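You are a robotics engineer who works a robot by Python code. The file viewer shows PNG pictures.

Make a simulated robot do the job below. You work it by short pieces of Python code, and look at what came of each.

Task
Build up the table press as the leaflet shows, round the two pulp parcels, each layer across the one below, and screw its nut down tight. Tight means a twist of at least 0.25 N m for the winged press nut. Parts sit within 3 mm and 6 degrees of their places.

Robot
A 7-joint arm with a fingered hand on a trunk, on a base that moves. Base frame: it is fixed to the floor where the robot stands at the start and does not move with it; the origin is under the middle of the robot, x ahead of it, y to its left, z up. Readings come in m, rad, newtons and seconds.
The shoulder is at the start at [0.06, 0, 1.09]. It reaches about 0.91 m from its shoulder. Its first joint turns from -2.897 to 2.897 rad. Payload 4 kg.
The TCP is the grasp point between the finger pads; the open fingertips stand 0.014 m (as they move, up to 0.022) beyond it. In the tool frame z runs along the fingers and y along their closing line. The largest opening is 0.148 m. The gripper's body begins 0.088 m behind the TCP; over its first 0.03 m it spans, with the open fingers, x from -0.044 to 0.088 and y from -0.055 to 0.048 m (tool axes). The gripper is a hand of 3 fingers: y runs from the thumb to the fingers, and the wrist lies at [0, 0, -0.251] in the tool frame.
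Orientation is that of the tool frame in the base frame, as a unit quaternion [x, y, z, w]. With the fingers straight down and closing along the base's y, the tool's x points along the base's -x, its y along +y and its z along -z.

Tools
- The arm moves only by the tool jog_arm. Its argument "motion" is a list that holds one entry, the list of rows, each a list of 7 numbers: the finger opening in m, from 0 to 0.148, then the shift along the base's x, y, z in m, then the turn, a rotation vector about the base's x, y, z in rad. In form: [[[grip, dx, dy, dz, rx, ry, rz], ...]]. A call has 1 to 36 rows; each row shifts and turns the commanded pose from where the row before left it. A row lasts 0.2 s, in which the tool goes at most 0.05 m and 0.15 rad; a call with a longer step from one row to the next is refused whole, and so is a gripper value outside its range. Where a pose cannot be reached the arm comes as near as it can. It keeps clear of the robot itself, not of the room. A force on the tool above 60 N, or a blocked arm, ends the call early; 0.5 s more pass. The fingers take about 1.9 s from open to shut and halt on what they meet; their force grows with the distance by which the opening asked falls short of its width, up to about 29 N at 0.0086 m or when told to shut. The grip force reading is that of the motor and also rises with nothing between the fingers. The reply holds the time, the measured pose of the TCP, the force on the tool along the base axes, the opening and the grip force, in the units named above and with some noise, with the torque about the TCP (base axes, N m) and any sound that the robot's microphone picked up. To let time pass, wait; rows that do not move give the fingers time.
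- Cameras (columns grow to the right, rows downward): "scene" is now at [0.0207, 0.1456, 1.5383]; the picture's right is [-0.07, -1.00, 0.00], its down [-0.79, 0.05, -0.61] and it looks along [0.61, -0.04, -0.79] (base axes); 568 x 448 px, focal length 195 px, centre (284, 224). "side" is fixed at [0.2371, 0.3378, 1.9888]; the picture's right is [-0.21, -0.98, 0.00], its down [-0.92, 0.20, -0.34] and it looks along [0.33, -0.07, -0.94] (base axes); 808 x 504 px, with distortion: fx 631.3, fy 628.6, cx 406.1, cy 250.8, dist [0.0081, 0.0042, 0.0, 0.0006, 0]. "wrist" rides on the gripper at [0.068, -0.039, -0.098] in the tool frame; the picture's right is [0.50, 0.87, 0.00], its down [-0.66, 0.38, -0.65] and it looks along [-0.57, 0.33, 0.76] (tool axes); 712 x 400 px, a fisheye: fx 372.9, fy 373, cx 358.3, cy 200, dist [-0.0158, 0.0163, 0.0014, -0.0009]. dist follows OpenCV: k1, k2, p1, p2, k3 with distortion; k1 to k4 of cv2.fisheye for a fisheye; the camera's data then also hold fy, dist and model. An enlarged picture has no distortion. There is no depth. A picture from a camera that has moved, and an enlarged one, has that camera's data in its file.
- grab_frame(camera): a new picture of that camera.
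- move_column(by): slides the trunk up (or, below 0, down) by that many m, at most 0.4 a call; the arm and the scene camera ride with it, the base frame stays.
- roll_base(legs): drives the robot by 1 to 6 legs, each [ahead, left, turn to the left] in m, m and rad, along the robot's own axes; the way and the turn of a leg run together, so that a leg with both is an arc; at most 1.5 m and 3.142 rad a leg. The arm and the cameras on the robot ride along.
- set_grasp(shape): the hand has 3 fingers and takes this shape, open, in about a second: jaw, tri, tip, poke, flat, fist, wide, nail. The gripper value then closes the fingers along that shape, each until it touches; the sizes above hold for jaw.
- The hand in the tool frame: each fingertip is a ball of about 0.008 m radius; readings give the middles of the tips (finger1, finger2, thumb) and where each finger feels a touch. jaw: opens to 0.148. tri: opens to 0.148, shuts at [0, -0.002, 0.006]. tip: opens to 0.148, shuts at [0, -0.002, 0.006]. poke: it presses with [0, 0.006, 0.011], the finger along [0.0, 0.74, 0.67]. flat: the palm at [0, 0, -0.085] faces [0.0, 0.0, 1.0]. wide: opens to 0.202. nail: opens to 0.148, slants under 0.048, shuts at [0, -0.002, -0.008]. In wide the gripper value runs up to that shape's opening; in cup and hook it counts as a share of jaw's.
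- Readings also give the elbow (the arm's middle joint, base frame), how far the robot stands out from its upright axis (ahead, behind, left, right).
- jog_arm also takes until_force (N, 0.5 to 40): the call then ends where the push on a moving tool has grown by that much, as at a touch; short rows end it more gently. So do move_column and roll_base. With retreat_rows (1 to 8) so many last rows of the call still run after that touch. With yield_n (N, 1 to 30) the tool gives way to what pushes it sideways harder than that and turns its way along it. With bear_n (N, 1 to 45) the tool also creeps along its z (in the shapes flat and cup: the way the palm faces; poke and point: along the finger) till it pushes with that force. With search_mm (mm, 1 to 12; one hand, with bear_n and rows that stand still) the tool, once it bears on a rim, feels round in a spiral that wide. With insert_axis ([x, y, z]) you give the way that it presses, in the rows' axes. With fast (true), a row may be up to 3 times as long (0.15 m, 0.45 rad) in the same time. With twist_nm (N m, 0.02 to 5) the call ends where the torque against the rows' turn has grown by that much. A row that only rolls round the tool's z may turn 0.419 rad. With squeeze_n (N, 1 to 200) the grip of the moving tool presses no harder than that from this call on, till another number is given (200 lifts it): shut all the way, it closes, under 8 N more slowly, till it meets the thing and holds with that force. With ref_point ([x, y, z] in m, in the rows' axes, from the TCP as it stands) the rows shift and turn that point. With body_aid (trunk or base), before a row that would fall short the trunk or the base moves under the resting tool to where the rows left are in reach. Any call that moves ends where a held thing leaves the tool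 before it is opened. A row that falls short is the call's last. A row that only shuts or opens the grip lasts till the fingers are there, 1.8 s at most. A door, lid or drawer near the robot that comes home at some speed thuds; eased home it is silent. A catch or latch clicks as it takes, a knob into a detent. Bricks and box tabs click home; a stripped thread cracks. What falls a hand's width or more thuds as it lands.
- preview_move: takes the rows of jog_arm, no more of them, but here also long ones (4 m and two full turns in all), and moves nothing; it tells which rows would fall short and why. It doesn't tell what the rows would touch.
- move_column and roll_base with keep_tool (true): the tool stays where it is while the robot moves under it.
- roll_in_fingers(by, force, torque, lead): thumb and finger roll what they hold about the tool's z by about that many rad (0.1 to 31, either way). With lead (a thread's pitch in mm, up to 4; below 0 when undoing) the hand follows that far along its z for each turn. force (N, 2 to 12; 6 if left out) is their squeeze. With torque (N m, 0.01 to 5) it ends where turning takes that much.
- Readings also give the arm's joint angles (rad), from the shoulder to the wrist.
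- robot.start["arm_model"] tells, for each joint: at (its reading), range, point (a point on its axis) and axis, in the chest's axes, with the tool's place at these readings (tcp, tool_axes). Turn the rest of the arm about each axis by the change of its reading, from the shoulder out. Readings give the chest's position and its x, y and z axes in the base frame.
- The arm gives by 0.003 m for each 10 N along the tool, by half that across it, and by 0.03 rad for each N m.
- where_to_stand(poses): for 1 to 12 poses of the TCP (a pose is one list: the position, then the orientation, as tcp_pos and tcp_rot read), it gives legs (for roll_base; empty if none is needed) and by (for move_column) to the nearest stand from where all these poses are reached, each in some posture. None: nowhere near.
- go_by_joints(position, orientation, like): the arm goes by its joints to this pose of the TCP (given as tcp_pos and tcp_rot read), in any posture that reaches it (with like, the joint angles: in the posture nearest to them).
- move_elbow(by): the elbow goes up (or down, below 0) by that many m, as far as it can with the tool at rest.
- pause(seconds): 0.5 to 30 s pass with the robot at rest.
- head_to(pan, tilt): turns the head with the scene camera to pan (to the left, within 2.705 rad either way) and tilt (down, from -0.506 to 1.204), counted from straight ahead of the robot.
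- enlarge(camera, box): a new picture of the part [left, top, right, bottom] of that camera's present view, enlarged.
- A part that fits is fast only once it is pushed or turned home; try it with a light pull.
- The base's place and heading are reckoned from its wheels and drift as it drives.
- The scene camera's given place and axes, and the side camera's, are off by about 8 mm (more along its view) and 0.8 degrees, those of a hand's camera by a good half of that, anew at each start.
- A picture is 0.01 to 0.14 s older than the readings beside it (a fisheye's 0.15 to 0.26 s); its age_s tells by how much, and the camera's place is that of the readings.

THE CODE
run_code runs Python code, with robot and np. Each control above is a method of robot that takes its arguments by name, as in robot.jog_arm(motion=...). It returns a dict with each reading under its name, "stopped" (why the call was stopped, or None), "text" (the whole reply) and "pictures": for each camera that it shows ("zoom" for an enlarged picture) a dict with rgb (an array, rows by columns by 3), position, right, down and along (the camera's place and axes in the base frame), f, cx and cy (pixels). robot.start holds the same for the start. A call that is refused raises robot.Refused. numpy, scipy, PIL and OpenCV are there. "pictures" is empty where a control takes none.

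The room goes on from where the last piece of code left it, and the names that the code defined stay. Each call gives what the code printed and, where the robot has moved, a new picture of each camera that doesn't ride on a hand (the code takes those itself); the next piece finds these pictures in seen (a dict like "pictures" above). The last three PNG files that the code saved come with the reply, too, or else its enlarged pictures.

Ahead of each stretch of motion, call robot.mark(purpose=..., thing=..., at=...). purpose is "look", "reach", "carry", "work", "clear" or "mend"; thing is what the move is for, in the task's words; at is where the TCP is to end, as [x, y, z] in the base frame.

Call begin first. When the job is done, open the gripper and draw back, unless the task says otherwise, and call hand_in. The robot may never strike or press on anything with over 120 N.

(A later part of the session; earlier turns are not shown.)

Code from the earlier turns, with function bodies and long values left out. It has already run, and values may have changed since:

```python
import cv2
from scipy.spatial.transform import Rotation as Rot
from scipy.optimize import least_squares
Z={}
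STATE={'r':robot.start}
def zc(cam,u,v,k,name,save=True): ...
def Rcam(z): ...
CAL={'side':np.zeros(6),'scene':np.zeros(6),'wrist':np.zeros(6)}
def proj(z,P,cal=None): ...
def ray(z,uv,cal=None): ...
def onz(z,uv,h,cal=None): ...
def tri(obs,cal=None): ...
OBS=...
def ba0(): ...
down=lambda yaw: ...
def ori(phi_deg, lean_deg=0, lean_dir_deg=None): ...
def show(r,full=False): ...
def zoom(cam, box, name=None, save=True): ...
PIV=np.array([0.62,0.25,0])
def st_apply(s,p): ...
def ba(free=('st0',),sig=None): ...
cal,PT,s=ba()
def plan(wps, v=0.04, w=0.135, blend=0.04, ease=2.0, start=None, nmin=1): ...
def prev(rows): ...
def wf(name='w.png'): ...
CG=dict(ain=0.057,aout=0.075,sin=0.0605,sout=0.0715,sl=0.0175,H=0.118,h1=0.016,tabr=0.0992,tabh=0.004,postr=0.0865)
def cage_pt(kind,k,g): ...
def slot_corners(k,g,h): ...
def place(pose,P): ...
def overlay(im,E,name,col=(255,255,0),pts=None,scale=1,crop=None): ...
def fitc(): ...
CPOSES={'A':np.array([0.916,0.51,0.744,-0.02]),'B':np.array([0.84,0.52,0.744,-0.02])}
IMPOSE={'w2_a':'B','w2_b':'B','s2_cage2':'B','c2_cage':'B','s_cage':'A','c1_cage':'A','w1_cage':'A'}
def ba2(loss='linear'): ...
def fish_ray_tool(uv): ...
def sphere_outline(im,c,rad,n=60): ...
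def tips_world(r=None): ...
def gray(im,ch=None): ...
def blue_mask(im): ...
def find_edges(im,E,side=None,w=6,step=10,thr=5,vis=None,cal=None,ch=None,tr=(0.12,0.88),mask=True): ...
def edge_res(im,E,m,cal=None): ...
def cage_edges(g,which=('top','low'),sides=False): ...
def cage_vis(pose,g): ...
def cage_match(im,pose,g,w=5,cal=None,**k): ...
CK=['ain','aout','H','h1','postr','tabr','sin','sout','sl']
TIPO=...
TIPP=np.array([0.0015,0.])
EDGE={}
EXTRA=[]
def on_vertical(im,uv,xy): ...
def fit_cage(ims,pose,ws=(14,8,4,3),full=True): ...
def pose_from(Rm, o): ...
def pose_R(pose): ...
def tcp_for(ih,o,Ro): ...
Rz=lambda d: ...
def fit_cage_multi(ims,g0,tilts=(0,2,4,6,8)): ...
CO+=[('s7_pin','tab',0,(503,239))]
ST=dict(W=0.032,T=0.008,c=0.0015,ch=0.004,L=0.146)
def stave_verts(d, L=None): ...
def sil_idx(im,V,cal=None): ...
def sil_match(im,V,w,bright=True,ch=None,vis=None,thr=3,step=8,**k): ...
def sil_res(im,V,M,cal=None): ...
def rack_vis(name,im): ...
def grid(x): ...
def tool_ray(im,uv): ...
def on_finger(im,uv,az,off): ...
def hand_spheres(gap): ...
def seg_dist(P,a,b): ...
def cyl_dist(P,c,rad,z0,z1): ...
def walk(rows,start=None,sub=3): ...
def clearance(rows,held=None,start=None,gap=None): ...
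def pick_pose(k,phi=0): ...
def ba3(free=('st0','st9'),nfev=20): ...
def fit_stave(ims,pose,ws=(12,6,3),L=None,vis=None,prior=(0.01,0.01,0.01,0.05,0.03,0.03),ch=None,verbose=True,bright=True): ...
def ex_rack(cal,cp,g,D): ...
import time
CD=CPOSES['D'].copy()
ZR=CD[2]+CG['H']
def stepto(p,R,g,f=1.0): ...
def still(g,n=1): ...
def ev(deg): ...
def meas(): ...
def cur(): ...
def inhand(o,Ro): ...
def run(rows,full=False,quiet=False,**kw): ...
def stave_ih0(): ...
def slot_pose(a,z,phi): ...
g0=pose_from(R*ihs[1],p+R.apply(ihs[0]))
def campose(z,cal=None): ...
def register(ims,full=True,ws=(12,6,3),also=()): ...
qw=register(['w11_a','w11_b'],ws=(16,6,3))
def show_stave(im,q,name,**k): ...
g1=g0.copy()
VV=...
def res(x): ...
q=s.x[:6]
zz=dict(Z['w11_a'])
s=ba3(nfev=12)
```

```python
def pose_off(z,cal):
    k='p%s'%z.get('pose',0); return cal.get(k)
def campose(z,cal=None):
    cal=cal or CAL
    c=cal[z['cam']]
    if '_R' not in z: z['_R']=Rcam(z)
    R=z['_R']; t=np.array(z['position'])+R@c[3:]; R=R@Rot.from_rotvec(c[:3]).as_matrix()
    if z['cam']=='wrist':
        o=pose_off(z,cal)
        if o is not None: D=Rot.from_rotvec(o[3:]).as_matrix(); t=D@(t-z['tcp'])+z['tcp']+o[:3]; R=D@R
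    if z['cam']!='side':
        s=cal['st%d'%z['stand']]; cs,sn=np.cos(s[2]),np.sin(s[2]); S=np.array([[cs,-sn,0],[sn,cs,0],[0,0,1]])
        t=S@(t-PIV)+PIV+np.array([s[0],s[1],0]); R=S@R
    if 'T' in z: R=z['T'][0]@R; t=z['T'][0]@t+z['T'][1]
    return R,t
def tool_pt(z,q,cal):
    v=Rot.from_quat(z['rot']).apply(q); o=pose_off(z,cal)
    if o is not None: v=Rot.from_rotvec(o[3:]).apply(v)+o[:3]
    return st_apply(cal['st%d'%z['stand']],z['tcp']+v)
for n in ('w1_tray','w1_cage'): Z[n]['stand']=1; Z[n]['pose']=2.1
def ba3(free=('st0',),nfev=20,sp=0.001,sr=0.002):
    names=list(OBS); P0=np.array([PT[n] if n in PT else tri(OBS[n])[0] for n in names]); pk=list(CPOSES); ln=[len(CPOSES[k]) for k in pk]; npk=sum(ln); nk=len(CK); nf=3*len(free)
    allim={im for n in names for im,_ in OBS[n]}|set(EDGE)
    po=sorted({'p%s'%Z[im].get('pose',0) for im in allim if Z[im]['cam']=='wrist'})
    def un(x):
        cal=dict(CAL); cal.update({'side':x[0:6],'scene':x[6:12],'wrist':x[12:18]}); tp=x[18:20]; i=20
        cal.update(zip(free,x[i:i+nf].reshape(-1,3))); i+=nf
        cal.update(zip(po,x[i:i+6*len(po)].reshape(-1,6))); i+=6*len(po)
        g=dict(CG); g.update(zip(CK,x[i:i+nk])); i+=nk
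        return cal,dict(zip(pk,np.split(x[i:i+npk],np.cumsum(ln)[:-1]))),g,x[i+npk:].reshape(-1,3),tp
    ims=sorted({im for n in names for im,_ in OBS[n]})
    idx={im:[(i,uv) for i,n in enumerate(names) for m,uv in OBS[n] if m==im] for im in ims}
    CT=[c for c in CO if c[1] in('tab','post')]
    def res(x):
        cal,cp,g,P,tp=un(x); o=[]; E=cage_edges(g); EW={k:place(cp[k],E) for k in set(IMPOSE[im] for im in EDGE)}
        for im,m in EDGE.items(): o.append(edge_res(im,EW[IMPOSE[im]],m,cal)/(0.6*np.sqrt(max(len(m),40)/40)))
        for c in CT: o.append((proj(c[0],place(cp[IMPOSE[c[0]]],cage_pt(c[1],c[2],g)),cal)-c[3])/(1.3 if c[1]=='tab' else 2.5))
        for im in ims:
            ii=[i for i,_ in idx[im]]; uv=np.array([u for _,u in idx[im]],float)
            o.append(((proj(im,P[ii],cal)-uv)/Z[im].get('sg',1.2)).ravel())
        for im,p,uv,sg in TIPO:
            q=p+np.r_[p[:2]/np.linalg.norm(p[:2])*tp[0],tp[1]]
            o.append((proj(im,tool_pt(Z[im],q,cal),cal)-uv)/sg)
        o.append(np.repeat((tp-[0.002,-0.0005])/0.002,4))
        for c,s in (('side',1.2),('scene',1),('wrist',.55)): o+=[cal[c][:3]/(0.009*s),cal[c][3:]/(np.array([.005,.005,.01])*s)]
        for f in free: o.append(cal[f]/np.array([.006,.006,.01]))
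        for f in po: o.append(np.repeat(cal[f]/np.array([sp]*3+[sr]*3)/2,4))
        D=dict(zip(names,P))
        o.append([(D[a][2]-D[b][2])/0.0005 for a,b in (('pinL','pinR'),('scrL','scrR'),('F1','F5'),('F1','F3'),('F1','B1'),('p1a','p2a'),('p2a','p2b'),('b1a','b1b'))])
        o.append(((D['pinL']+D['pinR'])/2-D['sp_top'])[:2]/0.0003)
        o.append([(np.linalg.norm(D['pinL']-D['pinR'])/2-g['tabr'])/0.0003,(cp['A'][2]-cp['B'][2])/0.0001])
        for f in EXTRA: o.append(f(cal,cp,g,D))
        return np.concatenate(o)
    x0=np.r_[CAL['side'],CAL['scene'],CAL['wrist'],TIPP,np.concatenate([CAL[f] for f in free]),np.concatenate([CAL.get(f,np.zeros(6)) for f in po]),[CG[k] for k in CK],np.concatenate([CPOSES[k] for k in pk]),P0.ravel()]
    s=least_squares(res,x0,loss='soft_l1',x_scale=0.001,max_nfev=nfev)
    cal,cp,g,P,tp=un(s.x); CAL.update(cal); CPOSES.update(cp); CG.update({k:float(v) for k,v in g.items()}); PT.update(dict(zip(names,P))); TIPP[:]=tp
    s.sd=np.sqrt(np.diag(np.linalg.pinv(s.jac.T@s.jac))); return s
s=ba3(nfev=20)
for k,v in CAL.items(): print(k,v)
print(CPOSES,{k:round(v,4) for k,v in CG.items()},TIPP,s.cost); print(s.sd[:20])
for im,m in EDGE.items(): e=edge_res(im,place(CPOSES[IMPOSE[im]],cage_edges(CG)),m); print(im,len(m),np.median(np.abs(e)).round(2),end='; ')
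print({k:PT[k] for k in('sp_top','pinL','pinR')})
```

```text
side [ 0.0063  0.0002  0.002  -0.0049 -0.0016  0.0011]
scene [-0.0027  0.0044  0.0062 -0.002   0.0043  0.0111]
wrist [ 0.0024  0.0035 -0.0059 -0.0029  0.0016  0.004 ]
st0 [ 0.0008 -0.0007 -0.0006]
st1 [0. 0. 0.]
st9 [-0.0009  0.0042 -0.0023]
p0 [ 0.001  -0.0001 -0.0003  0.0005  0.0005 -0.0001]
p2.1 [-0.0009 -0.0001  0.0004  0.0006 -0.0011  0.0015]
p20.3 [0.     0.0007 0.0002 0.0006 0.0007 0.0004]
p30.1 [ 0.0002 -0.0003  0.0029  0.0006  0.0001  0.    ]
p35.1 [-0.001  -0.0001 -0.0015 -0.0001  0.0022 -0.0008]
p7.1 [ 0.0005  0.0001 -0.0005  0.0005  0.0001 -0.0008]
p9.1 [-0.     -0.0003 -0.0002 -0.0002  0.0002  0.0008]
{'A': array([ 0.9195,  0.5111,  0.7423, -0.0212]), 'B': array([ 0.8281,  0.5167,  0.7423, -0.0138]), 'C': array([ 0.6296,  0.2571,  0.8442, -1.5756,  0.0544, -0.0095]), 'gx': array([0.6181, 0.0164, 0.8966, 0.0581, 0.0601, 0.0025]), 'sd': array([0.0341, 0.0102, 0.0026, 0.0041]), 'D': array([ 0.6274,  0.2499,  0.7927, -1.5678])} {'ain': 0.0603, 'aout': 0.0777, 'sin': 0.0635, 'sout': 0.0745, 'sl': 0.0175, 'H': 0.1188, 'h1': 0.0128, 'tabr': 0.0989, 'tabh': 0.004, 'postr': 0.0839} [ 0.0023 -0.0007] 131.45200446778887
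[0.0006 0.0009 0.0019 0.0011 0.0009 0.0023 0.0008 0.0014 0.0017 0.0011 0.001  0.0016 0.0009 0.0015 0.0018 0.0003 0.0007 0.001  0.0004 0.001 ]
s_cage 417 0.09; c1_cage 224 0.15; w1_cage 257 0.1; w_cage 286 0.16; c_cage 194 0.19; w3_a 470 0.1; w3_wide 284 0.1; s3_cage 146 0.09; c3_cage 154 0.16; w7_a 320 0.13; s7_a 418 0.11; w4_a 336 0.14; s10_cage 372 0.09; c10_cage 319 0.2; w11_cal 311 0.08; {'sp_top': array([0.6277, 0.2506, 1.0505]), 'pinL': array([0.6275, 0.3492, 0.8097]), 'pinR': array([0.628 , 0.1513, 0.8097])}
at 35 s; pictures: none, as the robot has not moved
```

```python
VO=[]
s=ba3(nfev=20)
for k,v in CAL.items(): print(k,v)
print(CPOSES,{k:round(v,4) for k,v in CG.items()},TIPP,s.cost)
gx=CPOSES['gx']; RK=grid(gx); CD=CPOSES['D'].copy(); SP=np.r_[CD[:2],PT['sp_top'][2]]; RS=(CG['sin']+CG['sout'])/2; ZR=CD[2]+CG['H']
register(['w11_a','w11_b']); register(['s11_a'],full=False,ws=(6,4)); register(['c11_a'],full=False,ws=(6,4))
def res(x):
    V=place(x[:6],stave_verts(ST,x[6])); return np.concatenate([(proj(im,V[i])-uv)/sg for im,i,uv,sg in VV])
s=least_squares(res,np.r_[g1,0.15],x_scale=0.001,loss='soft_l1'); q=s.x[:6]; ST['L']=float(s.x[6]); print(q[:3],np.degrees(q[3:]),ST['L'])
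print('in hand',inhand(q[:3],pose_R(q))[0])
```

```text
side [ 0.0063  0.0001  0.0018 -0.0048 -0.0018  0.0013]
scene [-0.0027  0.0044  0.0059 -0.002   0.004   0.0111]
wrist [ 0.0023  0.0035 -0.006  -0.0029  0.0015  0.0041]
st0 [ 0.0009 -0.0006 -0.0006]
st1 [0. 0. 0.]
st9 [-0.0009  0.0042 -0.0023]
p0 [ 0.0012 -0.      0.      0.0003  0.0006  0.    ]
p2.1 [-0.0008 -0.0001  0.0006  0.0006 -0.001   0.0015]
p20.3 [0.     0.0007 0.0005 0.0005 0.0008 0.0003]
p30.1 [ 0.0002 -0.0001  0.0001  0.0001 -0.0003 -0.    ]
p35.1 [-0.001  -0.0002 -0.0012 -0.0001  0.0022 -0.0008]
p7.1 [ 0.0004  0.     -0.0002  0.0004  0.0001 -0.0008]
p9.1 [-0.0001 -0.0004  0.     -0.0003  0.0002  0.0008]
{'A': array([ 0.9194,  0.511 ,  0.7425, -0.0209]), 'B': array([ 0.828 ,  0.5166,  0.7425, -0.0137]), 'C': array([ 0.6296,  0.257 ,  0.8445, -1.5755,  0.0543, -0.0094]), 'gx': array([0.6181, 0.0165, 0.8974, 0.0581, 0.0601, 0.0023]), 'sd': array([0.034 , 0.0103, 0.0027, 0.0045]), 'D': array([ 0.6274,  0.2499,  0.7931, -1.5676])} {'ain': 0.0603, 'aout': 0.0776, 'sin': 0.0634, 'sout': 0.0745, 'sl': 0.0175, 'H': 0.1188, 'h1': 0.0128, 'tabr': 0.0989, 'tabh': 0.004, 'postr': 0.0839} [ 0.0022 -0.0007] 126.50708981732238
cage fit [0.6274 0.2499 0.7932] [-89.8059  -0.0057  -0.0066] n 566 med 0.11
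cage fit [0.6275 0.2499 0.7928] [-89.8408] n 295 med 0.12
cage fit [0.6277 0.2498 0.7926] [-89.8287] n 273 med 0.2
[0.5602 0.25   1.0791] [ 1.0346  0.0013 -1.0183] 0.14966577599907332
in hand [-0.0008 -0.0043 -0.0076]
at 35 s; pictures: none, as the robot has not moved
```

```python
cyaw=np.degrees(CD[3])+90
def slot_pose(a,z,phi): return np.r_[SP[:2]+ev(a+cyaw)[:2]*RS,z], Rz(phi+cyaw)
ihs=inhand(q[:3],pose_R(q))
pt,Rt_=tcp_for(ihs,*slot_pose(180,ZR+ST['L']+0.006,0)); pm,Rm=meas()
d=pt-pm; dr=(Rt_*Rm.inv()).as_rotvec(); print(d,np.degrees(dr))
f=0.75
rows=[[0,*(d*[f,f,1]/2),*(dr*f/2)]]*2
r=run(rows+still(0,1)); print('left',pt-meas()[0],np.degrees((Rt_*meas()[1].inv()).as_rotvec()))
zc('wrist',368,60,5,'w12_b',False); zc('wrist',356,100,2.0,'w12_a',False); register(['w12_a','w12_b'])
p,R=meas(); g0=pose_from(R*ihs[1],p+R.apply(ihs[0])); show_stave('w12_b',g0,'o1.png')
```

```text
[-0.0019 -0.0004 -0.0116] [ 0.0063  1.0183 -0.8536]
t 36.0 stop None | tcp [0.5611 0.2496 1.0608] phi -0.89 zaxis [-0.007   0.0043 -1.    ] | F [-1.1, 0.1, -0.2] M [0.01, 0.0, 0.02] gap 0.0117 gf 29.1
left [ 0.0016  0.0008 -0.0009] [-0.1584  0.3715 -0.2863]
cage fit [0.6287 0.2509 0.793 ] [-89.8368  -0.0096  -0.0468] n 574 med 0.11
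at 36 s; pictures: scene, side, o1.png
```

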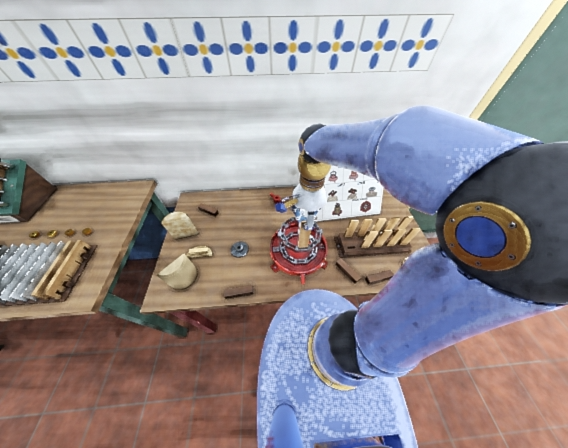

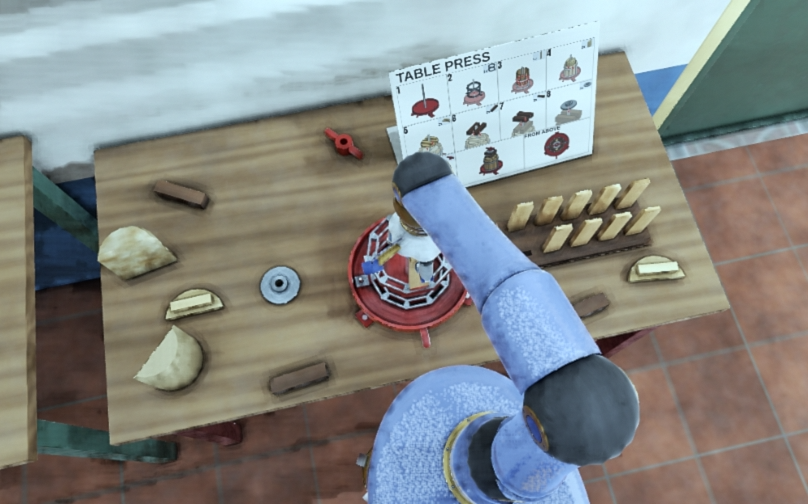

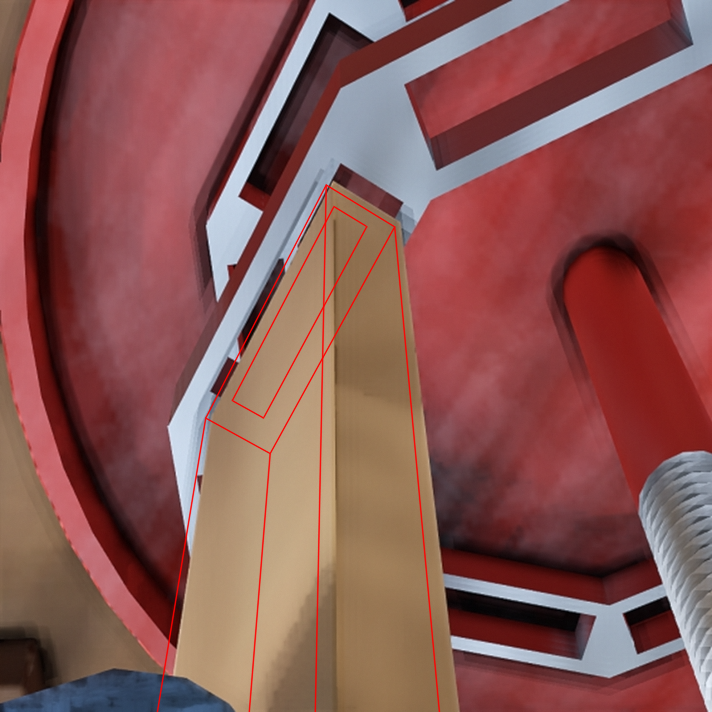

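```python
rows=[[0,0.0003,0.0002,-0.005,0,0,0]]+[[0,0,0,-0.005,0,0,0]]*2+[[0,0,0,-0.02,0,0,0]]*4+[[0,0,0,-0.005,0,0,0]]*6+[[0,0,0,-0.003,0,0,0]]*3
r=run(rows,True,until_force=8)
zc('wrist',356,120,2.0,'w13_a'); zc('scene',300,240,6,'c13_a')
print('expected seat tcp z',CD[2]+ST['L']-0.0076)
```

```text
t 42.2 stop stopped in row 16: the force on the tool changed by as much as was asked; the commanded pose now lies on the row's line, as far along as the tool got | tcp [0.5615 0.2499 0.9326] phi -0.89 zaxis [-0.007   0.0043 -1.    ] | F [-0.7, -1.0, 0.4] M [-0.01, 0.01, -0.02] gap 0.0117 gf 29.1
clock: 42.2
tcp_pos: [0.5615, 0.2499, 0.9326]
tcp_rot: [0.713, 0.702, -0.001, -0.004]
force: [-0.7, -1.0, 0.4]
moment: [-0.01, 0.01, -0.02]
finger_gap: 0.0117
grasp_force: 29.1
shape: jaw
fingertips: [[0.005, 0.0055, 0.0029], [-0.0039, 0.0062, 0.0033], [-0.0005, -0.0136, 0.0047]]
touch: [-, -, [-0.0002, -0.0097, 0.0048]]
joint angles: [-1.037, 0.311, -0.976, 2.285, 0.398, 0.726, -0.209]
elbow: [0.3253, 0.2901, 1.4076]
joints allow a turn about the tool's z of: [4.014, -3.142]
trunk travel left (down, up): [-0.526, 0.064]
robot x, y, heading: [0.1771, 0.1974, -0.002]
stands out: [0.436, 0.315, 0.328, 0.287]
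chest position: [0.1801, 0.1995, 1.0902]
chest axes: [[1.0, -0.0039, 0.0], [0.0039, 1.0, -0.0001], [0.0, 0.0001, 1.0]]
head pan, tilt: [-0.068, 0.918]
stopped in row 16: the force on the tool changed by as much as was asked; the commanded pose now lies on the row's line, as far along as the tool got
expected seat tcp z 0.9351717819806529
at 42 s; pictures: scene, side, w13_a.png, c13_a.png
```

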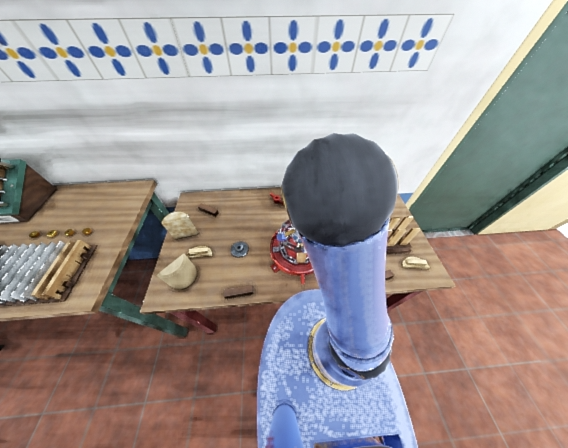

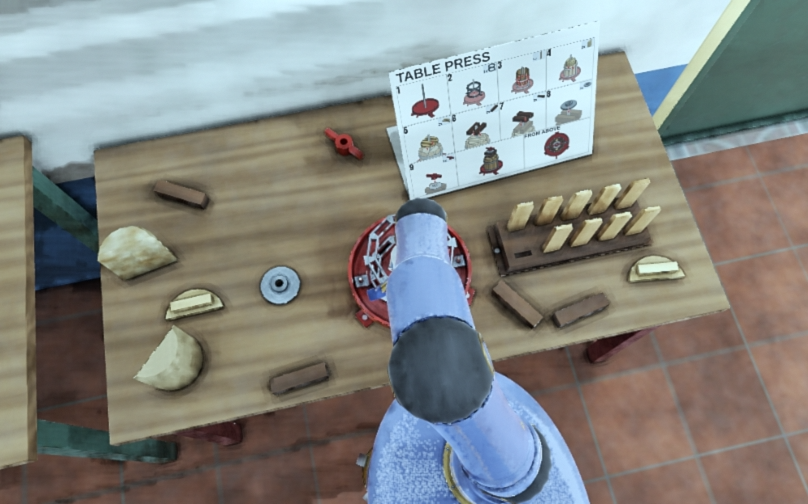

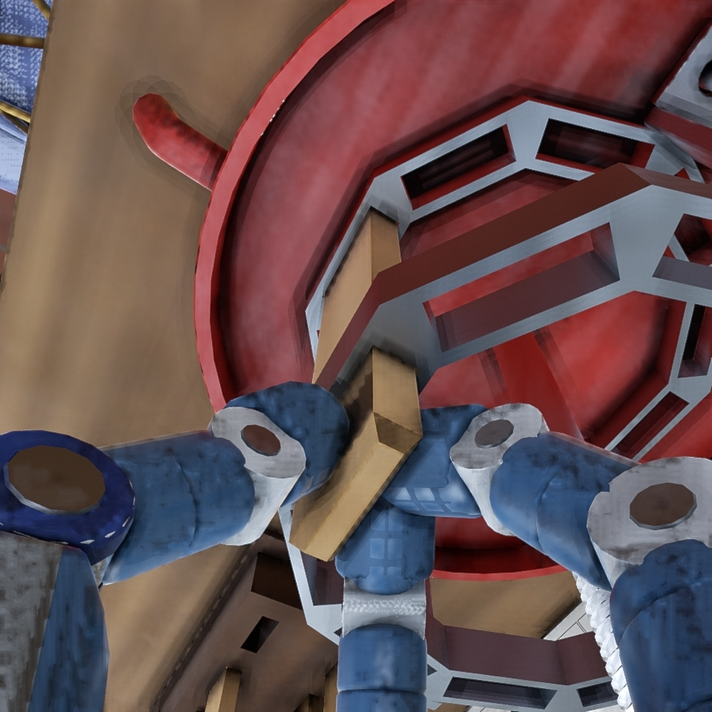

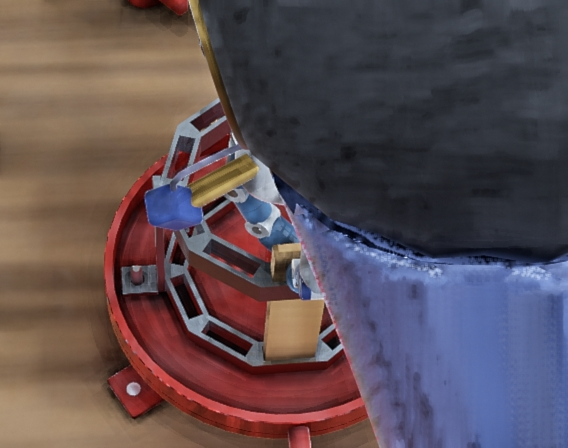

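```python
def lab(im,sg=1.0):
    z=Z[im]; k='_lab%s'%sg
    if k not in z:
        L=cv2.cvtColor(np.ascontiguousarray(z['rgb']),cv2.COLOR_RGB2LAB).astype(np.float32); L[...,1:]*=1.5
        L=cv2.GaussianBlur(L,(0,0),sg); z[k]=(cv2.Sobel(L,cv2.CV_32F,1,0)/8,cv2.Sobel(L,cv2.CV_32F,0,1)/8)
    return z[k]
def edge_score(im,E,sg=1.5,n=24,cap=6.,wts=None,detail=False):
    gx_,gy_=lab(im,sg); t=np.linspace(0.06,0.94,n)[None,:,None]; P=E[:,:1]+t*(E[:,1:]-E[:,:1]); U=proj(im,P)-0.5
    d=U[:,-1]-U[:,0]; d/=np.linalg.norm(d,axis=1,keepdims=True); Hh,Ww=gx_.shape[:2]
    X=U[...,0].astype(np.float32); Y=U[...,1].astype(np.float32)
    a=cv2.remap(gx_,X,Y,cv2.INTER_LINEAR); b=cv2.remap(gy_,X,Y,cv2.INTER_LINEAR)
    gn=np.linalg.norm(-a*d[:,1,None,None]+b*d[:,0,None,None],axis=2); gt=np.linalg.norm(a*d[:,0,None,None]+b*d[:,1,None,None],axis=2)
    v=np.maximum(gn-2*gt,0)*sg; v=v/(v+cap); ok=(X>2)&(X<Ww-3)&(Y>2)&(Y<Hh-3)
    ok&=~blue_mask(im)[np.clip(Y.astype(int),0,Hh-1),np.clip(X.astype(int),0,Ww-1)]
    sc=(v*ok).mean(1)
    return sc if detail else float(sc@(wts if wts is not None else np.ones(len(E))))
from scipy.optimize import minimize
SE=np.array([(5,9),(4,8),(6,10),(9,10),(8,9),(5,6),(4,5),(6,2),(2,3),(0,1)]); SW=np.array([1.5,1.5,1.5,1.5,1.5,.5,.5,.4,.4,.4])
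IH0=np.array([-0.0003,-0.0043,-0.0076,0,0,0])
def stave_from(x,z):
    """x: shift of the top centre and rotvec (tool axes, about the pinch)"""
    R=Rot.from_quat(z['rot']); Rl=Rot.from_rotvec(x[3:]); piv=np.array([0,0,0.012])
    o=x[:3]+piv-Rl.apply(piv); Rs=Rl*ori(0).inv()
    return o,Rs,z['tcp']+R.apply(o),R*Rs
def fit_held(ims,x0=IH0,span=3.0):
    z=Z[ims[0]]; V0=stave_verts(ST); sd=np.array([0.0012,0.0006,0.0012,0.05,0.05,0.03])
    def sc(x,sg,use=ims):
        _,_,o,R=stave_from(x,z); V=o+V0@R.as_matrix().T
        return sum(edge_score(im,V[SE],sg*(1 if im==ims[0] else 1.5),wts=SW) for im in use)-0.05*np.sum(((x-x0)/sd)**2)
    G=[(sc(x0+np.r_[0,0,0,np.radians([a,b]),0],2.0,ims[:1]),a,b) for a in np.arange(-span,span+.01,0.33) for b in np.arange(-span,span+.01,0.33)]
    G.sort(reverse=True); best=None; S=np.array([.0006,.0006,.0006,.004,.004,.01])
    for _,a,b in G[:4]:
        x=x0+np.r_[0,0,0,np.radians([a,b]),0]
        for sg in (2.5,1.0):
            o=minimize(lambda u:-sc(x+u*S,sg),np.zeros(6),method='Nelder-Mead',options=dict(initial_simplex=np.vstack([np.zeros(6),np.eye(6)*sg/2]),xatol=.03,fatol=2e-3,maxfev=350)); x=x+o.x*S
        if best is None or -o.fun>best[0]: best=(-o.fun,x)
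    x=best[1]; o_,Rs,ow,Rw=stave_from(x,z); V=ow+V0@Rw.as_matrix().T
    print('held: score %.1f'%best[0],'shift',x[:3],'deg',np.degrees(x[3:]).round(2),'edges',edge_score(ims[0],V[SE],1.0,detail=True)[:5].round(2))
    return (o_,Rs),pose_from(Rw,ow),x
for im in ('w11_a','w11_b','w12_a','w12_b'): Z[im].pop('T',None)
t=time.time(); ih_,q_,x_=fit_held(['w12_a','w12_b']); print(time.time()-t)
show_stave('w12_a',q_,'o1.png',scale=1.5,crop=(200,180,560,640)); show_stave('w12_b',q_,'o2.png')
qc=fit_cage(['w12_a','w12_b'],CD,ws=(12,6,3)); print('tip rel. slot',place(q_,[0,0,-ST['L']])-place(qc,[0,-RS,CG['H']]))
```

```text
held: score 9.3 shift [ 0.0017 -0.0023 -0.0081] deg [-0.62 -0.3  -1.41] edges [0.51 0.64 0.36 0.65 0.62]
0.7892272472381592
cage fit [0.6287 0.2509 0.793 ] [-89.8368  -0.0096  -0.0468] n 574 med 0.11
tip rel. slot [-0.0003  0.0005  0.0075]
at 42 s; pictures: o1.png, o2.png
```

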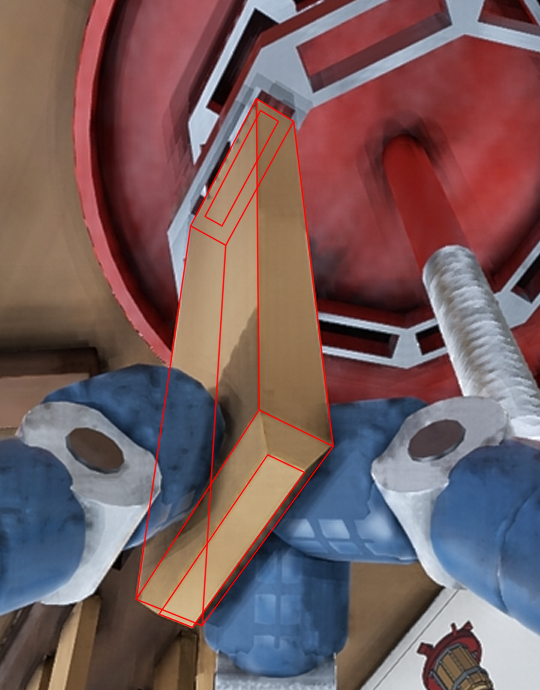

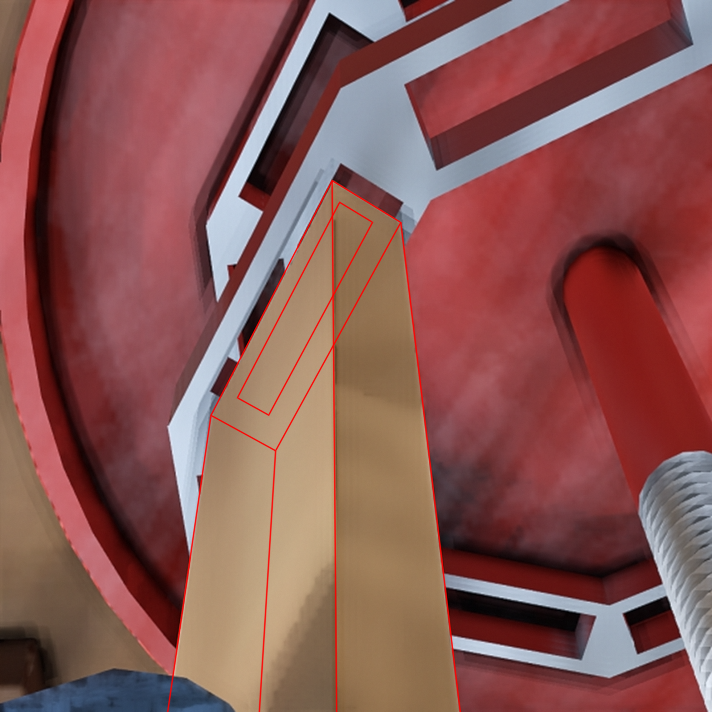

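```python
IH0=np.array([0.0005,-0.0027,-0.008,np.radians(-0.4),0,0])
LEFT=['B1','F2','B2','F3','B3','F4','B4','F5','B5']; DONE=[180]
HOV=1.095; GOPEN=0.038; GREL=0.026
def pick_pose(k):
    q=RK[k]; return np.r_[q[0]+0.0045,q[1],0.8900],ori(np.degrees(q[3]))
def box_dist(P,c,h):
    d=np.abs(P-c)-h; return np.linalg.norm(np.maximum(d,0),axis=1)+np.minimum(d.max(1),0)
def stave_dist(P,done,left):
    d=np.full(len(P),9.)
    for k in left: d=np.minimum(d,box_dist(P,RK[k][:3]-[0,0,0.075],np.array([.005,.017,.075])))
    for a in done:
        Q=Rz(-a).apply(P-np.r_[SP[:2],0]); d=np.minimum(d,box_dist(Q,np.array([RS,0,0.868]),np.array([.005,.017,.075])))
    return d
HELD=np.array([[x,-0.004+y,z] for x in(-.017,0,.017) for y in(-.005,.005) for z in np.linspace(-0.008,0.1415,12)])
def check(rows,start,done,left,held=False,skip=(0,0)):
    out=[]
    for p,R,g in walk(rows,start):
        S=hand_spheres(0.012 if held else g); P=p+R.apply(S[:,:3]); a=(cyl_dist(P,SP,0.008,0.79,SP[2])-S[:,3]).min(); b=(stave_dist(P,done,left)-S[:,3]).min(); c=9
        if held: Q=p+R.apply(HELD); c=min(cyl_dist(Q,SP,0.008,0.79,SP[2]).min(),cyl_dist(Q,SP,0.085,0.79,0.943).min(),stave_dist(Q,[],left).min())
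        out.append((a,b,c))
    o=np.array(out); return o.reshape(len(rows),3,3).min(1)
def pol(a,r,z): return np.r_[SP[:2]+ev(a)[:2]*r,z]
def carry_rows(k,a,phi,start):
    p,R=start; ph=pol(a,RS,HOV)+ev(phi)*0.0043
    via={108:[pol(180,0.075,HOV+.003)],144:[pol(200,0.085,HOV+.003)],72:[pol(0,0.075,HOV+.003)],36:[pol(-20,0.085,HOV+.003)]}.get(a,[])
    tgt=via[0] if via else ph
    d=tgt[:2]-p[:2]; D=np.linalg.norm(d); u=d/D
    # top of the rise lies 0.17 m short of the spindle
    s=max(0.0,min(D-0.02,(np.linalg.norm(SP[:2]-p[:2])-0.185)))
    pts=[p+[0,0,0.075],np.r_[p[:2]+u*s,HOV+.003]]+via+[ph]
    L=np.cumsum([np.linalg.norm(b-c) for b,c in zip(pts[1:],pts[:-1])]); f=np.r_[0,L/L[-1]]
    wps=[(q,R if i==0 else ori(phi*f[i]+cyaw*f[i]),0.0) for i,q in enumerate(pts)]
    STATE_g=STATE['grip']; STATE['grip']=0.0
    rows=plan(wps,v=[0.022]+[0.042]*(len(pts)-1),blend=[0.03,0.06,0.05][:len(pts)-1],start=start); STATE['grip']=STATE_g
    return rows,(ph,wps[-1][1])
def return_rows(a,phi,k,start):
    p,R=start; pk,Rk=pick_pose(k); out=ev(a)
    p1=p+[0,0,0.045]+out*0.003
    if abs(((a+180)%360)-180)>0 and a in(36,72,108,144): mid=[pol(a,RS+0.02,1.04),pol(180 if a>90 else 0,0.075,1.085)]
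    elif a in (0,180): mid=[pol(a+(-20 if a==0 else 20),RS+0.04,1.01)]
    else: mid=[pol(a,RS+0.05,1.0)]
    pts=[p1]+mid+[pk+[0,0,0.07]]
    L=np.cumsum([np.linalg.norm(b-c) for b,c in zip(pts[1:],pts[:-1])]); f=np.r_[0,L/L[-1]]
    wps=[(q,R if i==0 else ori(phi*(1-f[i])+np.degrees(RK[k][3])),GREL if i==0 else GREL+(GOPEN-GREL)*f[i]) for i,q in enumerate(pts)]+[(pk,Rk,GOPEN)]
    STATE_g=STATE['grip']; STATE['grip']=GREL
    rows=plan(wps,v=[0.022]+[0.042]*(len(pts)-1)+[0.02],blend=[0.02]+[0.05]*len(mid)+[0.04],start=start); STATE['grip']=STATE_g
    return rows
SEQ=[(-108,72),(108,-72),(144,144),(-144,-144),(72,72),(36,36),(0,0),(-36,-36),(-72,-72)]
pa,pphi=180,0; done=[180]
for i,(k,(a,phi)) in enumerate(zip(LEFT,SEQ)):
    st=(pol(pa,RS,0.9326)+ev(pphi)*0.005,ori(pphi)); rr=return_rows(pa,pphi,k,st); c=check(rr,st,done,LEFT[i:])
    print(k,a,'return',len(rr),'spindle',c[:,0].min().round(3),c[4:,0].min().round(3),'staves',c[3:-3,1].min().round(3),c[:,1].min().round(4),end=' | ')
    st=pick_pose(k); rc,_=carry_rows(k,a,phi,st); c=check(rc,st,done,LEFT[i+1:],True); print('carry',len(rc),c.min(0).round(3))
    done.append(a); pa,pphi=a,phi
```

```text
B1 -108 return 15 spindle 0.006 0.036 staves 0.02 0.0015 | carry 15 [0.056 0.014 0.011]
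F2 108 return 17 spindle 0.006 0.05 staves 0.021 0.0015 | carry 16 [0.045 0.014 0.011]
B2 144 return 19 spindle 0.006 0.028 staves 0.022 0.0015 | carry 24 [0.054 0.014 0.011]
F3 -144 return 26 spindle 0.005 0.016 staves 0.022 0.0019 | carry 24 [0.056 0.014 0.01 ]
B3 72 return 26 spindle 0.005 0.032 staves 0.022 0.0019 | carry 17 [0.048 0.014 0.011]
F4 36 return 22 spindle 0.005 0.017 staves 0.021 0.002 | carry 18 [0.054 0.014 0.011]
B4 0 return 21 spindle 0.005 0.019 staves 0.021 0.0019 | carry 16 [0.056 0.014 0.011]
F5 -36 return 19 spindle 0.005 0.043 staves 0.022 0.0019 | carry 17 [0.056 0.029 0.01 ]
B5 -72 return 18 spindle 0.005 0.054 staves 0.021 0.0019 | carry 16 [0.056 0.14  0.011]
at 42 s; pictures: none, as the robot has not moved
```

```python
import inspect
def return_rows(a,phi,k,start):
    p,R=start; pk,Rk=pick_pose(k)
    p1=p+[0,0,0.045]+ev(phi)*0.0015
    if a in(36,72,108,144): mid=[pol(a,RS+0.02,1.04),pol(180 if a>90 else 0,0.075,1.085)]
    elif a in (0,180): mid=[pol(a+(-20 if a==0 else 20),RS+0.04,1.01)]
    else: mid=[pol(a,RS+0.05,1.0)]
    pts=[p1]+mid+[pk+[0,0,0.07]]
    L=np.cumsum([np.linalg.norm(b-c) for b,c in zip(pts[1:],pts[:-1])]); f=np.r_[0,L/L[-1]]
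    wps=[(q,R if i==0 else ori(phi*(1-f[i])+np.degrees(RK[k][3])),GREL if i==0 else GREL+(GOPEN-GREL)*f[i]) for i,q in enumerate(pts)]+[(pk,Rk,GOPEN)]
    STATE_g=STATE['grip']; STATE['grip']=GREL
    rows=plan(wps,v=[0.022]+[0.042]*(len(pts)-1)+[0.02],blend=[0.02]+[0.05]*len(mid)+[0.04],start=start); STATE['grip']=STATE_g
    return rows
def reach_ok(rows):
    t=robot.preview_move(motion=[rows[:36]])['text']
    if 'every row is in reach' not in t: print(t); return False
    return True
CUR={'a':180,'phi':0}
def fetch(k):
    rows=return_rows(CUR['a'],CUR['phi'],k,cur())
    assert reach_ok(rows)
    robot.mark(purpose="clear",thing="stave",at=(cur()[0]+[0,0,0.045]).tolist())
    run(still(GREL),quiet=True)
    robot.mark(purpose="reach",thing="stave",at=pick_pose(k)[0].tolist())
    r=run(rows); assert not r['stopped']
    zc('wrist',356,150,2.0,'wp',False)
    V0=stave_verts(ST,0.12); E5=np.array([(5,9),(4,8),(6,10),(5,6),(4,5),(6,2),(2,3)])
    G=[(edge_score('wp',place(RK[k]+np.r_[dx,dy,0,0,0,0],V0)[E5],1.5),dx,dy) for dx in np.arange(-.005,.0051,.0005) for dy in np.arange(-.005,.0051,.0005)]
    b=max(G); q=RK[k]+np.r_[b[1],b[2],0,0,0,0]; o=inhand(q[:3],pose_R(q))[0]; print('in rack: score %.2f'%b[0],'top in tool',o)
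    return b[0],o
def carry(k,a,phi):
    rows,(ph,Rh)=carry_rows(k,a,phi,cur()); assert reach_ok(rows)
    r=run(still(0.0),quiet=True); print('gap',r['finger_gap'],r['fingertips'])
    assert 0.008<r['finger_gap']<0.016
    robot.mark(purpose="carry",thing="stave",at=np.r_[ph[:2],0.933].tolist())
    r=run(rows+still(0.0,1)); assert not r['stopped']
    CUR.update(a=a,phi=phi,k=k); LEFT.remove(k)
    return look_slot()
def look_slot():
    a,phi=CUR['a'],CUR['phi']
    zc('wrist',356,100,2.0,'wh_a',False); zc('wrist',368,60,5,'wh_b',False)
    ih,q,x=fit_held(['wh_a','wh_b']); qc=fit_cage(['wh_a'],CD,ws=(10,6,3),full=False)
    o=place(qc,Rz(a+90).apply([RS,0,CG['H']])); tip=place(q,[0,0,-ST['L']]); print('seen cage - model',qc[:3]-CD[:3],'tip - slot',tip-o)
    CUR.update(ih=ih,slot=o,cy=np.degrees(qc[3])+90,tip=tip)
    V=place(q,stave_verts(ST)); overlay('wh_a',list(V[SE])+list(place(qc,cage_edges(CG,('top',)))),'wh.png',col=(255,255,0))
sc,o=fetch('B1')
assert sc>2 and abs(o[0])<0.004 and abs(o[1]+0.003)<0.003
carry('B1',-108,72)
```

```text
t 46.8 stop None | tcp [0.6827 0.0181 0.8882] phi -0.24 zaxis [-0.0042 -0.0014 -1.    ] | F [-0.1, 0.2, -1.0] M [0.01, 0.0, 0.03] gap 0.0376 gf 0.1
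in rack: score 4.01 top in tool [-0.001  -0.0046 -0.0092]
gap 0.0138 [[0.0058, 0.007, 0.0024], [-0.0047, 0.0069, 0.0016], [-0.0002, -0.0132, 0.005]]
t 52.2 stop None | tcp [0.6075 0.1877 1.0936] phi 72.51 zaxis [ 0.0033 -0.0046 -1.    ] | F [0.0, 0.4, 0.1] M [0.01, 0.0, 0.0] gap 0.0136 gf 29.6
held: score 9.4 shift [ 0.0006 -0.0031 -0.0065] deg [-1.84 -0.76  0.1 ] edges [0.6  0.67 0.42 0.78 0.69]
cage fit [0.627 0.25  0.792] [-90.1196] n 301 med 0.12
seen cage - model [-0.0004  0.0001 -0.0011] tip - slot [0.004  0.0036 0.0398]
at 52 s; pictures: scene, side, wh.png
```

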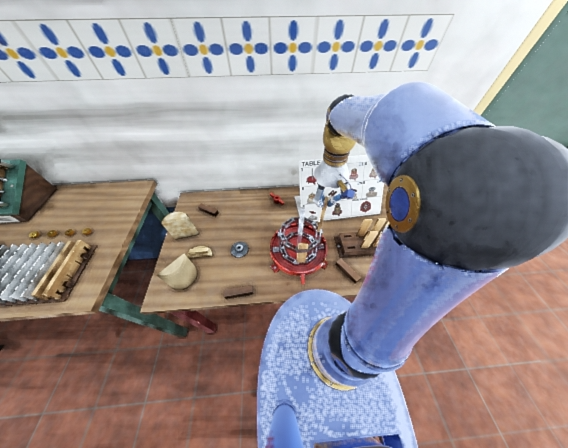

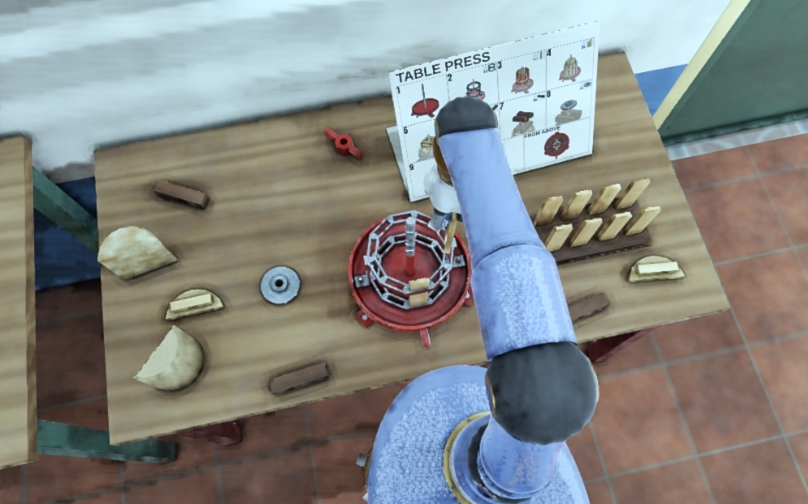

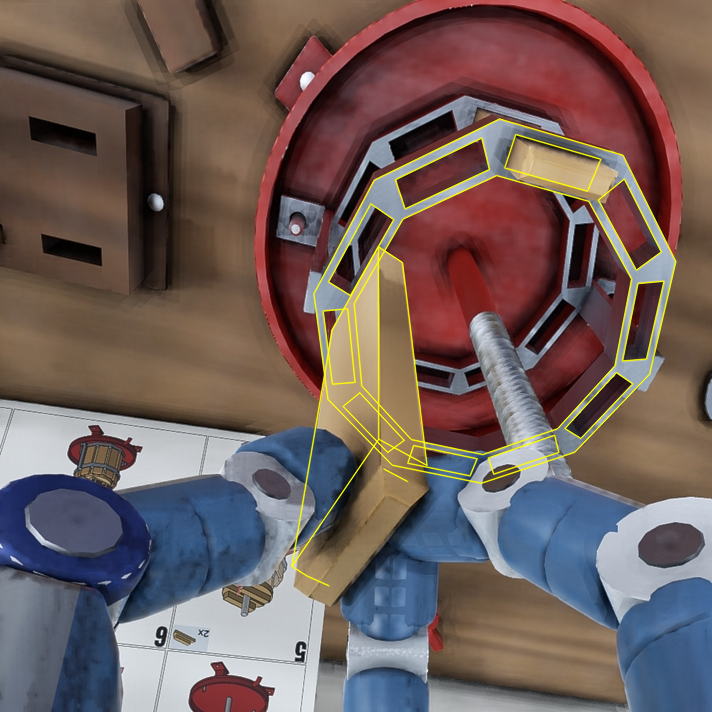

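```python
SW=np.array([1.3,1.3,1.3,1.5,1.5,.8,.8,.8,.8,.6])
def fit_held(ims,x0=None,span=3.3):
    x0=IH0 if x0 is None else x0
    z=Z[ims[0]]; V0=stave_verts(ST); sd=np.array([0.0015,0.001,0.003,0.05,0.05,0.03])
    def sc(x,sg,use=ims,w=SW):
        _,_,o,R=stave_from(x,z); V=o+V0@R.as_matrix().T
        return sum(edge_score(im,V[SE],sg*(1 if im==ims[0] else 1.5),wts=w) for im in use)-0.05*np.sum(((x-x0)/sd)**2)
    wt=SW*np.array([0,0,0,0,0,1,1,1,1,1])
    T=sorted([(sc(x0+np.r_[dx,dy,dz,0,0,0],1.5,ims[:1],wt),dx,dy,dz) for dx in(-.002,-.001,0,.001,.002) for dy in np.arange(-.002,.0021,.0005) for dz in np.arange(-.006,.0061,.00075)],reverse=True)
    best=None; S=np.array([.0006,.0006,.0006,.004,.004,.01]); seen_=[]
    for _,*d in T:
        if any(abs(d[2]-e)<0.002 for e in seen_): continue
        seen_.append(d[2]); xt=x0+np.r_[d,0,0,0]
        G=sorted([(sc(xt+np.r_[0,0,0,np.radians([a,b]),0],2.0,ims[:1]),a,b) for a in np.arange(-span,span+.01,0.33) for b in np.arange(-span,span+.01,0.33)],reverse=True)
        for _,a,b in G[:2]:
            x=xt+np.r_[0,0,0,np.radians([a,b]),0]
            for sg in (2.5,1.0):
                o=minimize(lambda u:-sc(x+u*S,sg),np.zeros(6),method='Nelder-Mead',options=dict(initial_simplex=np.vstack([np.zeros(6),np.eye(6)*sg/2]),xatol=.03,fatol=2e-3,maxfev=400)); x=x+o.x*S
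            if best is None or -o.fun>best[0]: best=(-o.fun,x)
        if len(seen_)==3: break
    x=best[1]; o_,Rs,ow,Rw=stave_from(x,z); V=ow+V0@Rw.as_matrix().T
    print('held: score %.1f'%best[0],'shift',x[:3],'deg',np.degrees(x[3:]).round(2),'edges',edge_score(ims[0],V[SE],1.0,detail=True).round(2))
    return (o_,Rs),pose_from(Rw,ow),x
IH0[2]=-0.009
t=time.time(); look_slot(); print(time.time()-t)
```

```text
held: score 10.6 shift [-0.0013 -0.0016 -0.01  ] deg [-0.98  0.36  0.25] edges [0.65 0.65 0.45 0.78 0.7  0.25 0.12 0.68 0.59 0.33]
cage fit [0.627 0.25  0.792] [-90.1201] n 301 med 0.13
seen cage - model [-0.0004  0.0001 -0.0011] tip - slot [0.003  0.0032 0.0432]
2.9505648612976074
at 52 s; pictures: wh.png
```

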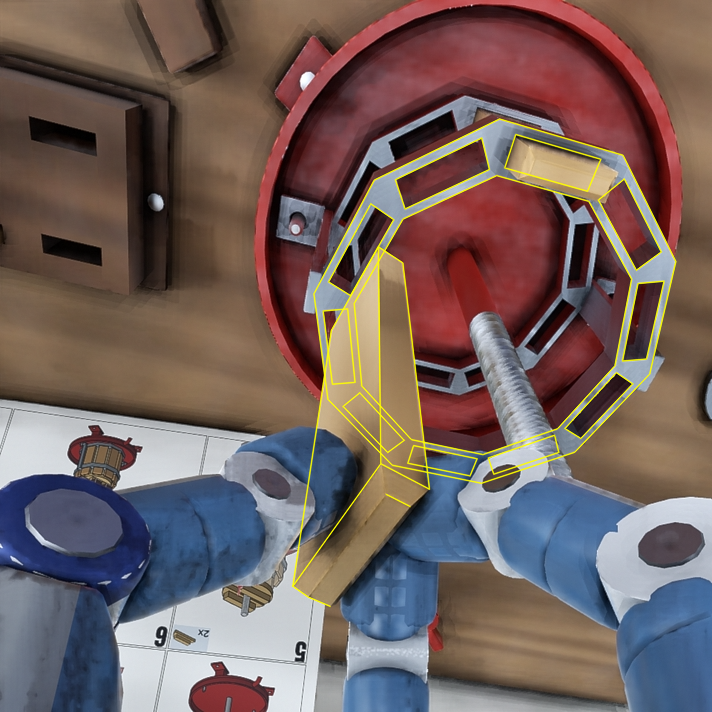

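```python
def insert(F=8):
    a,phi,ih=CUR['a'],CUR['phi'],CUR['ih']
    pt,Rt_=tcp_for(ih,CUR['slot']+[0,0,ST['L']+0.012],Rz(phi+CUR['cy']))
    p,R=cur(); d=pt-p; dr=(Rt_*R.inv()).as_rotvec(); zs=0.9407+ih[0][2]
    print('correct',d,np.degrees(dr).round(2),'seat expected',round(zs,4))
    assert np.linalg.norm(d[:2])<0.012
    rows=[[0,*(d*[.5,.5,.2]),*(dr*.5)],[0,*(d*[.5,.5,.3]),*(dr*.5)],[0,0,0,d[2]*.5,0,0,0]]
    rest=pt[2]-zs
    rows+=[[0,0,0,-0.006,0,0,0]]*4; rest-=0.024
    n=4; rows+=[[0,0,0,-(rest-0.026)/n,0,0,0]]*n
    rows+=[[0,0,0,-0.005,0,0,0]]*4+[[0,0,0,-0.003,0,0,0]]*4
    r=run([[float(x) for x in row] for row in rows],until_force=F)
    dz=r['tcp_pos'][2]-zs; print('seat dz %.4f'%dz)
    ok=bool(r['stopped']) and abs(dz)<0.003
    if ok: DONE.append(a)
    zc('wrist',356,120,2.0,'wi')
    return ok
ok=insert(); print(ok)
```

```text
correct [-0.0026 -0.002  -0.0319] [-0.92  0.03 -0.11] seat expected 0.9307
t 60.0 stop stopped in row 19: the force on the tool changed by as much as was asked; the commanded pose now lies on the row's line, as far along as the tool got | tcp [0.6052 0.1878 0.93  ] phi 72.50 zaxis [ 0.0009 -0.0204 -0.9998] | F [-1.3, 0.3, 1.8] M [-0.01, -0.01, 0.02] gap 0.0137 gf 29.3
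seat dz -0.0007
True
at 60 s; pictures: scene, side, wi.png
```

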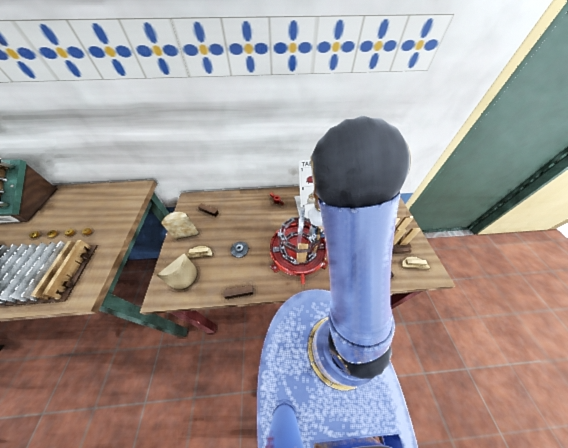

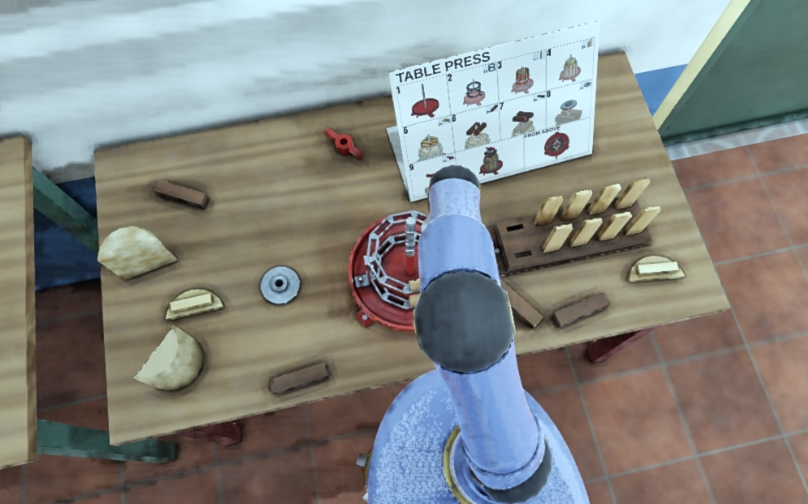

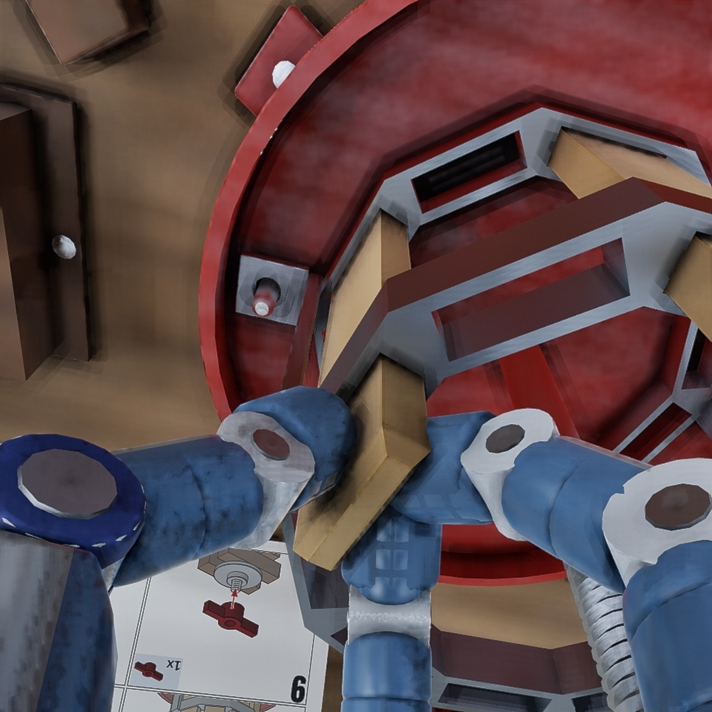

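```python
IH0=np.array([0.0,-0.002,-0.009,np.radians(-0.8),0,0])
def cycle_a(k,a,phi):
    sc,o=fetch(k)
    assert sc>2 and abs(o[0])<0.004 and abs(o[1]+0.0035)<0.0035
    carry(k,a,phi)
cycle_a('F2',108,-72)
```

```text
t 65.1 stop None | tcp [ 0.6225 -0.0444  0.8915] phi 0.16 zaxis [-0.0014  0.0014 -1.    ] | F [1.0, -0.2, -0.4] M [0.0, -0.01, 0.0] gap 0.0379 gf 0.1
in rack: score 4.60 top in tool [ 0.0023 -0.0038 -0.0059]
gap 0.0127 [[0.0049, 0.007, 0.0015], [-0.0054, 0.0075, 0.0025], [-0.0004, -0.0139, 0.0044]]
t 70.7 stop None | tcp [0.6054 0.3119 1.0965] phi -72.17 zaxis [-0.0056 -0.0029 -1.    ] | F [0.2, -0.2, 0.8] M [-0.01, 0.0, 0.02] gap 0.0124 gf 29.4
held: score 8.1 shift [ 0.003  -0.0018 -0.0064] deg [-0.83  0.14  1.39] edges [0.43 0.6  0.33 0.49 0.57 0.21 0.15 0.48 0.41 0.26]
cage fit [0.6269 0.2502 0.7933] [-90.1024] n 300 med 0.12
seen cage - model [-0.0006  0.0003  0.0002] tip - slot [ 0.0021 -0.0035  0.0412]
at 71 s; pictures: scene, side, wh.png
```

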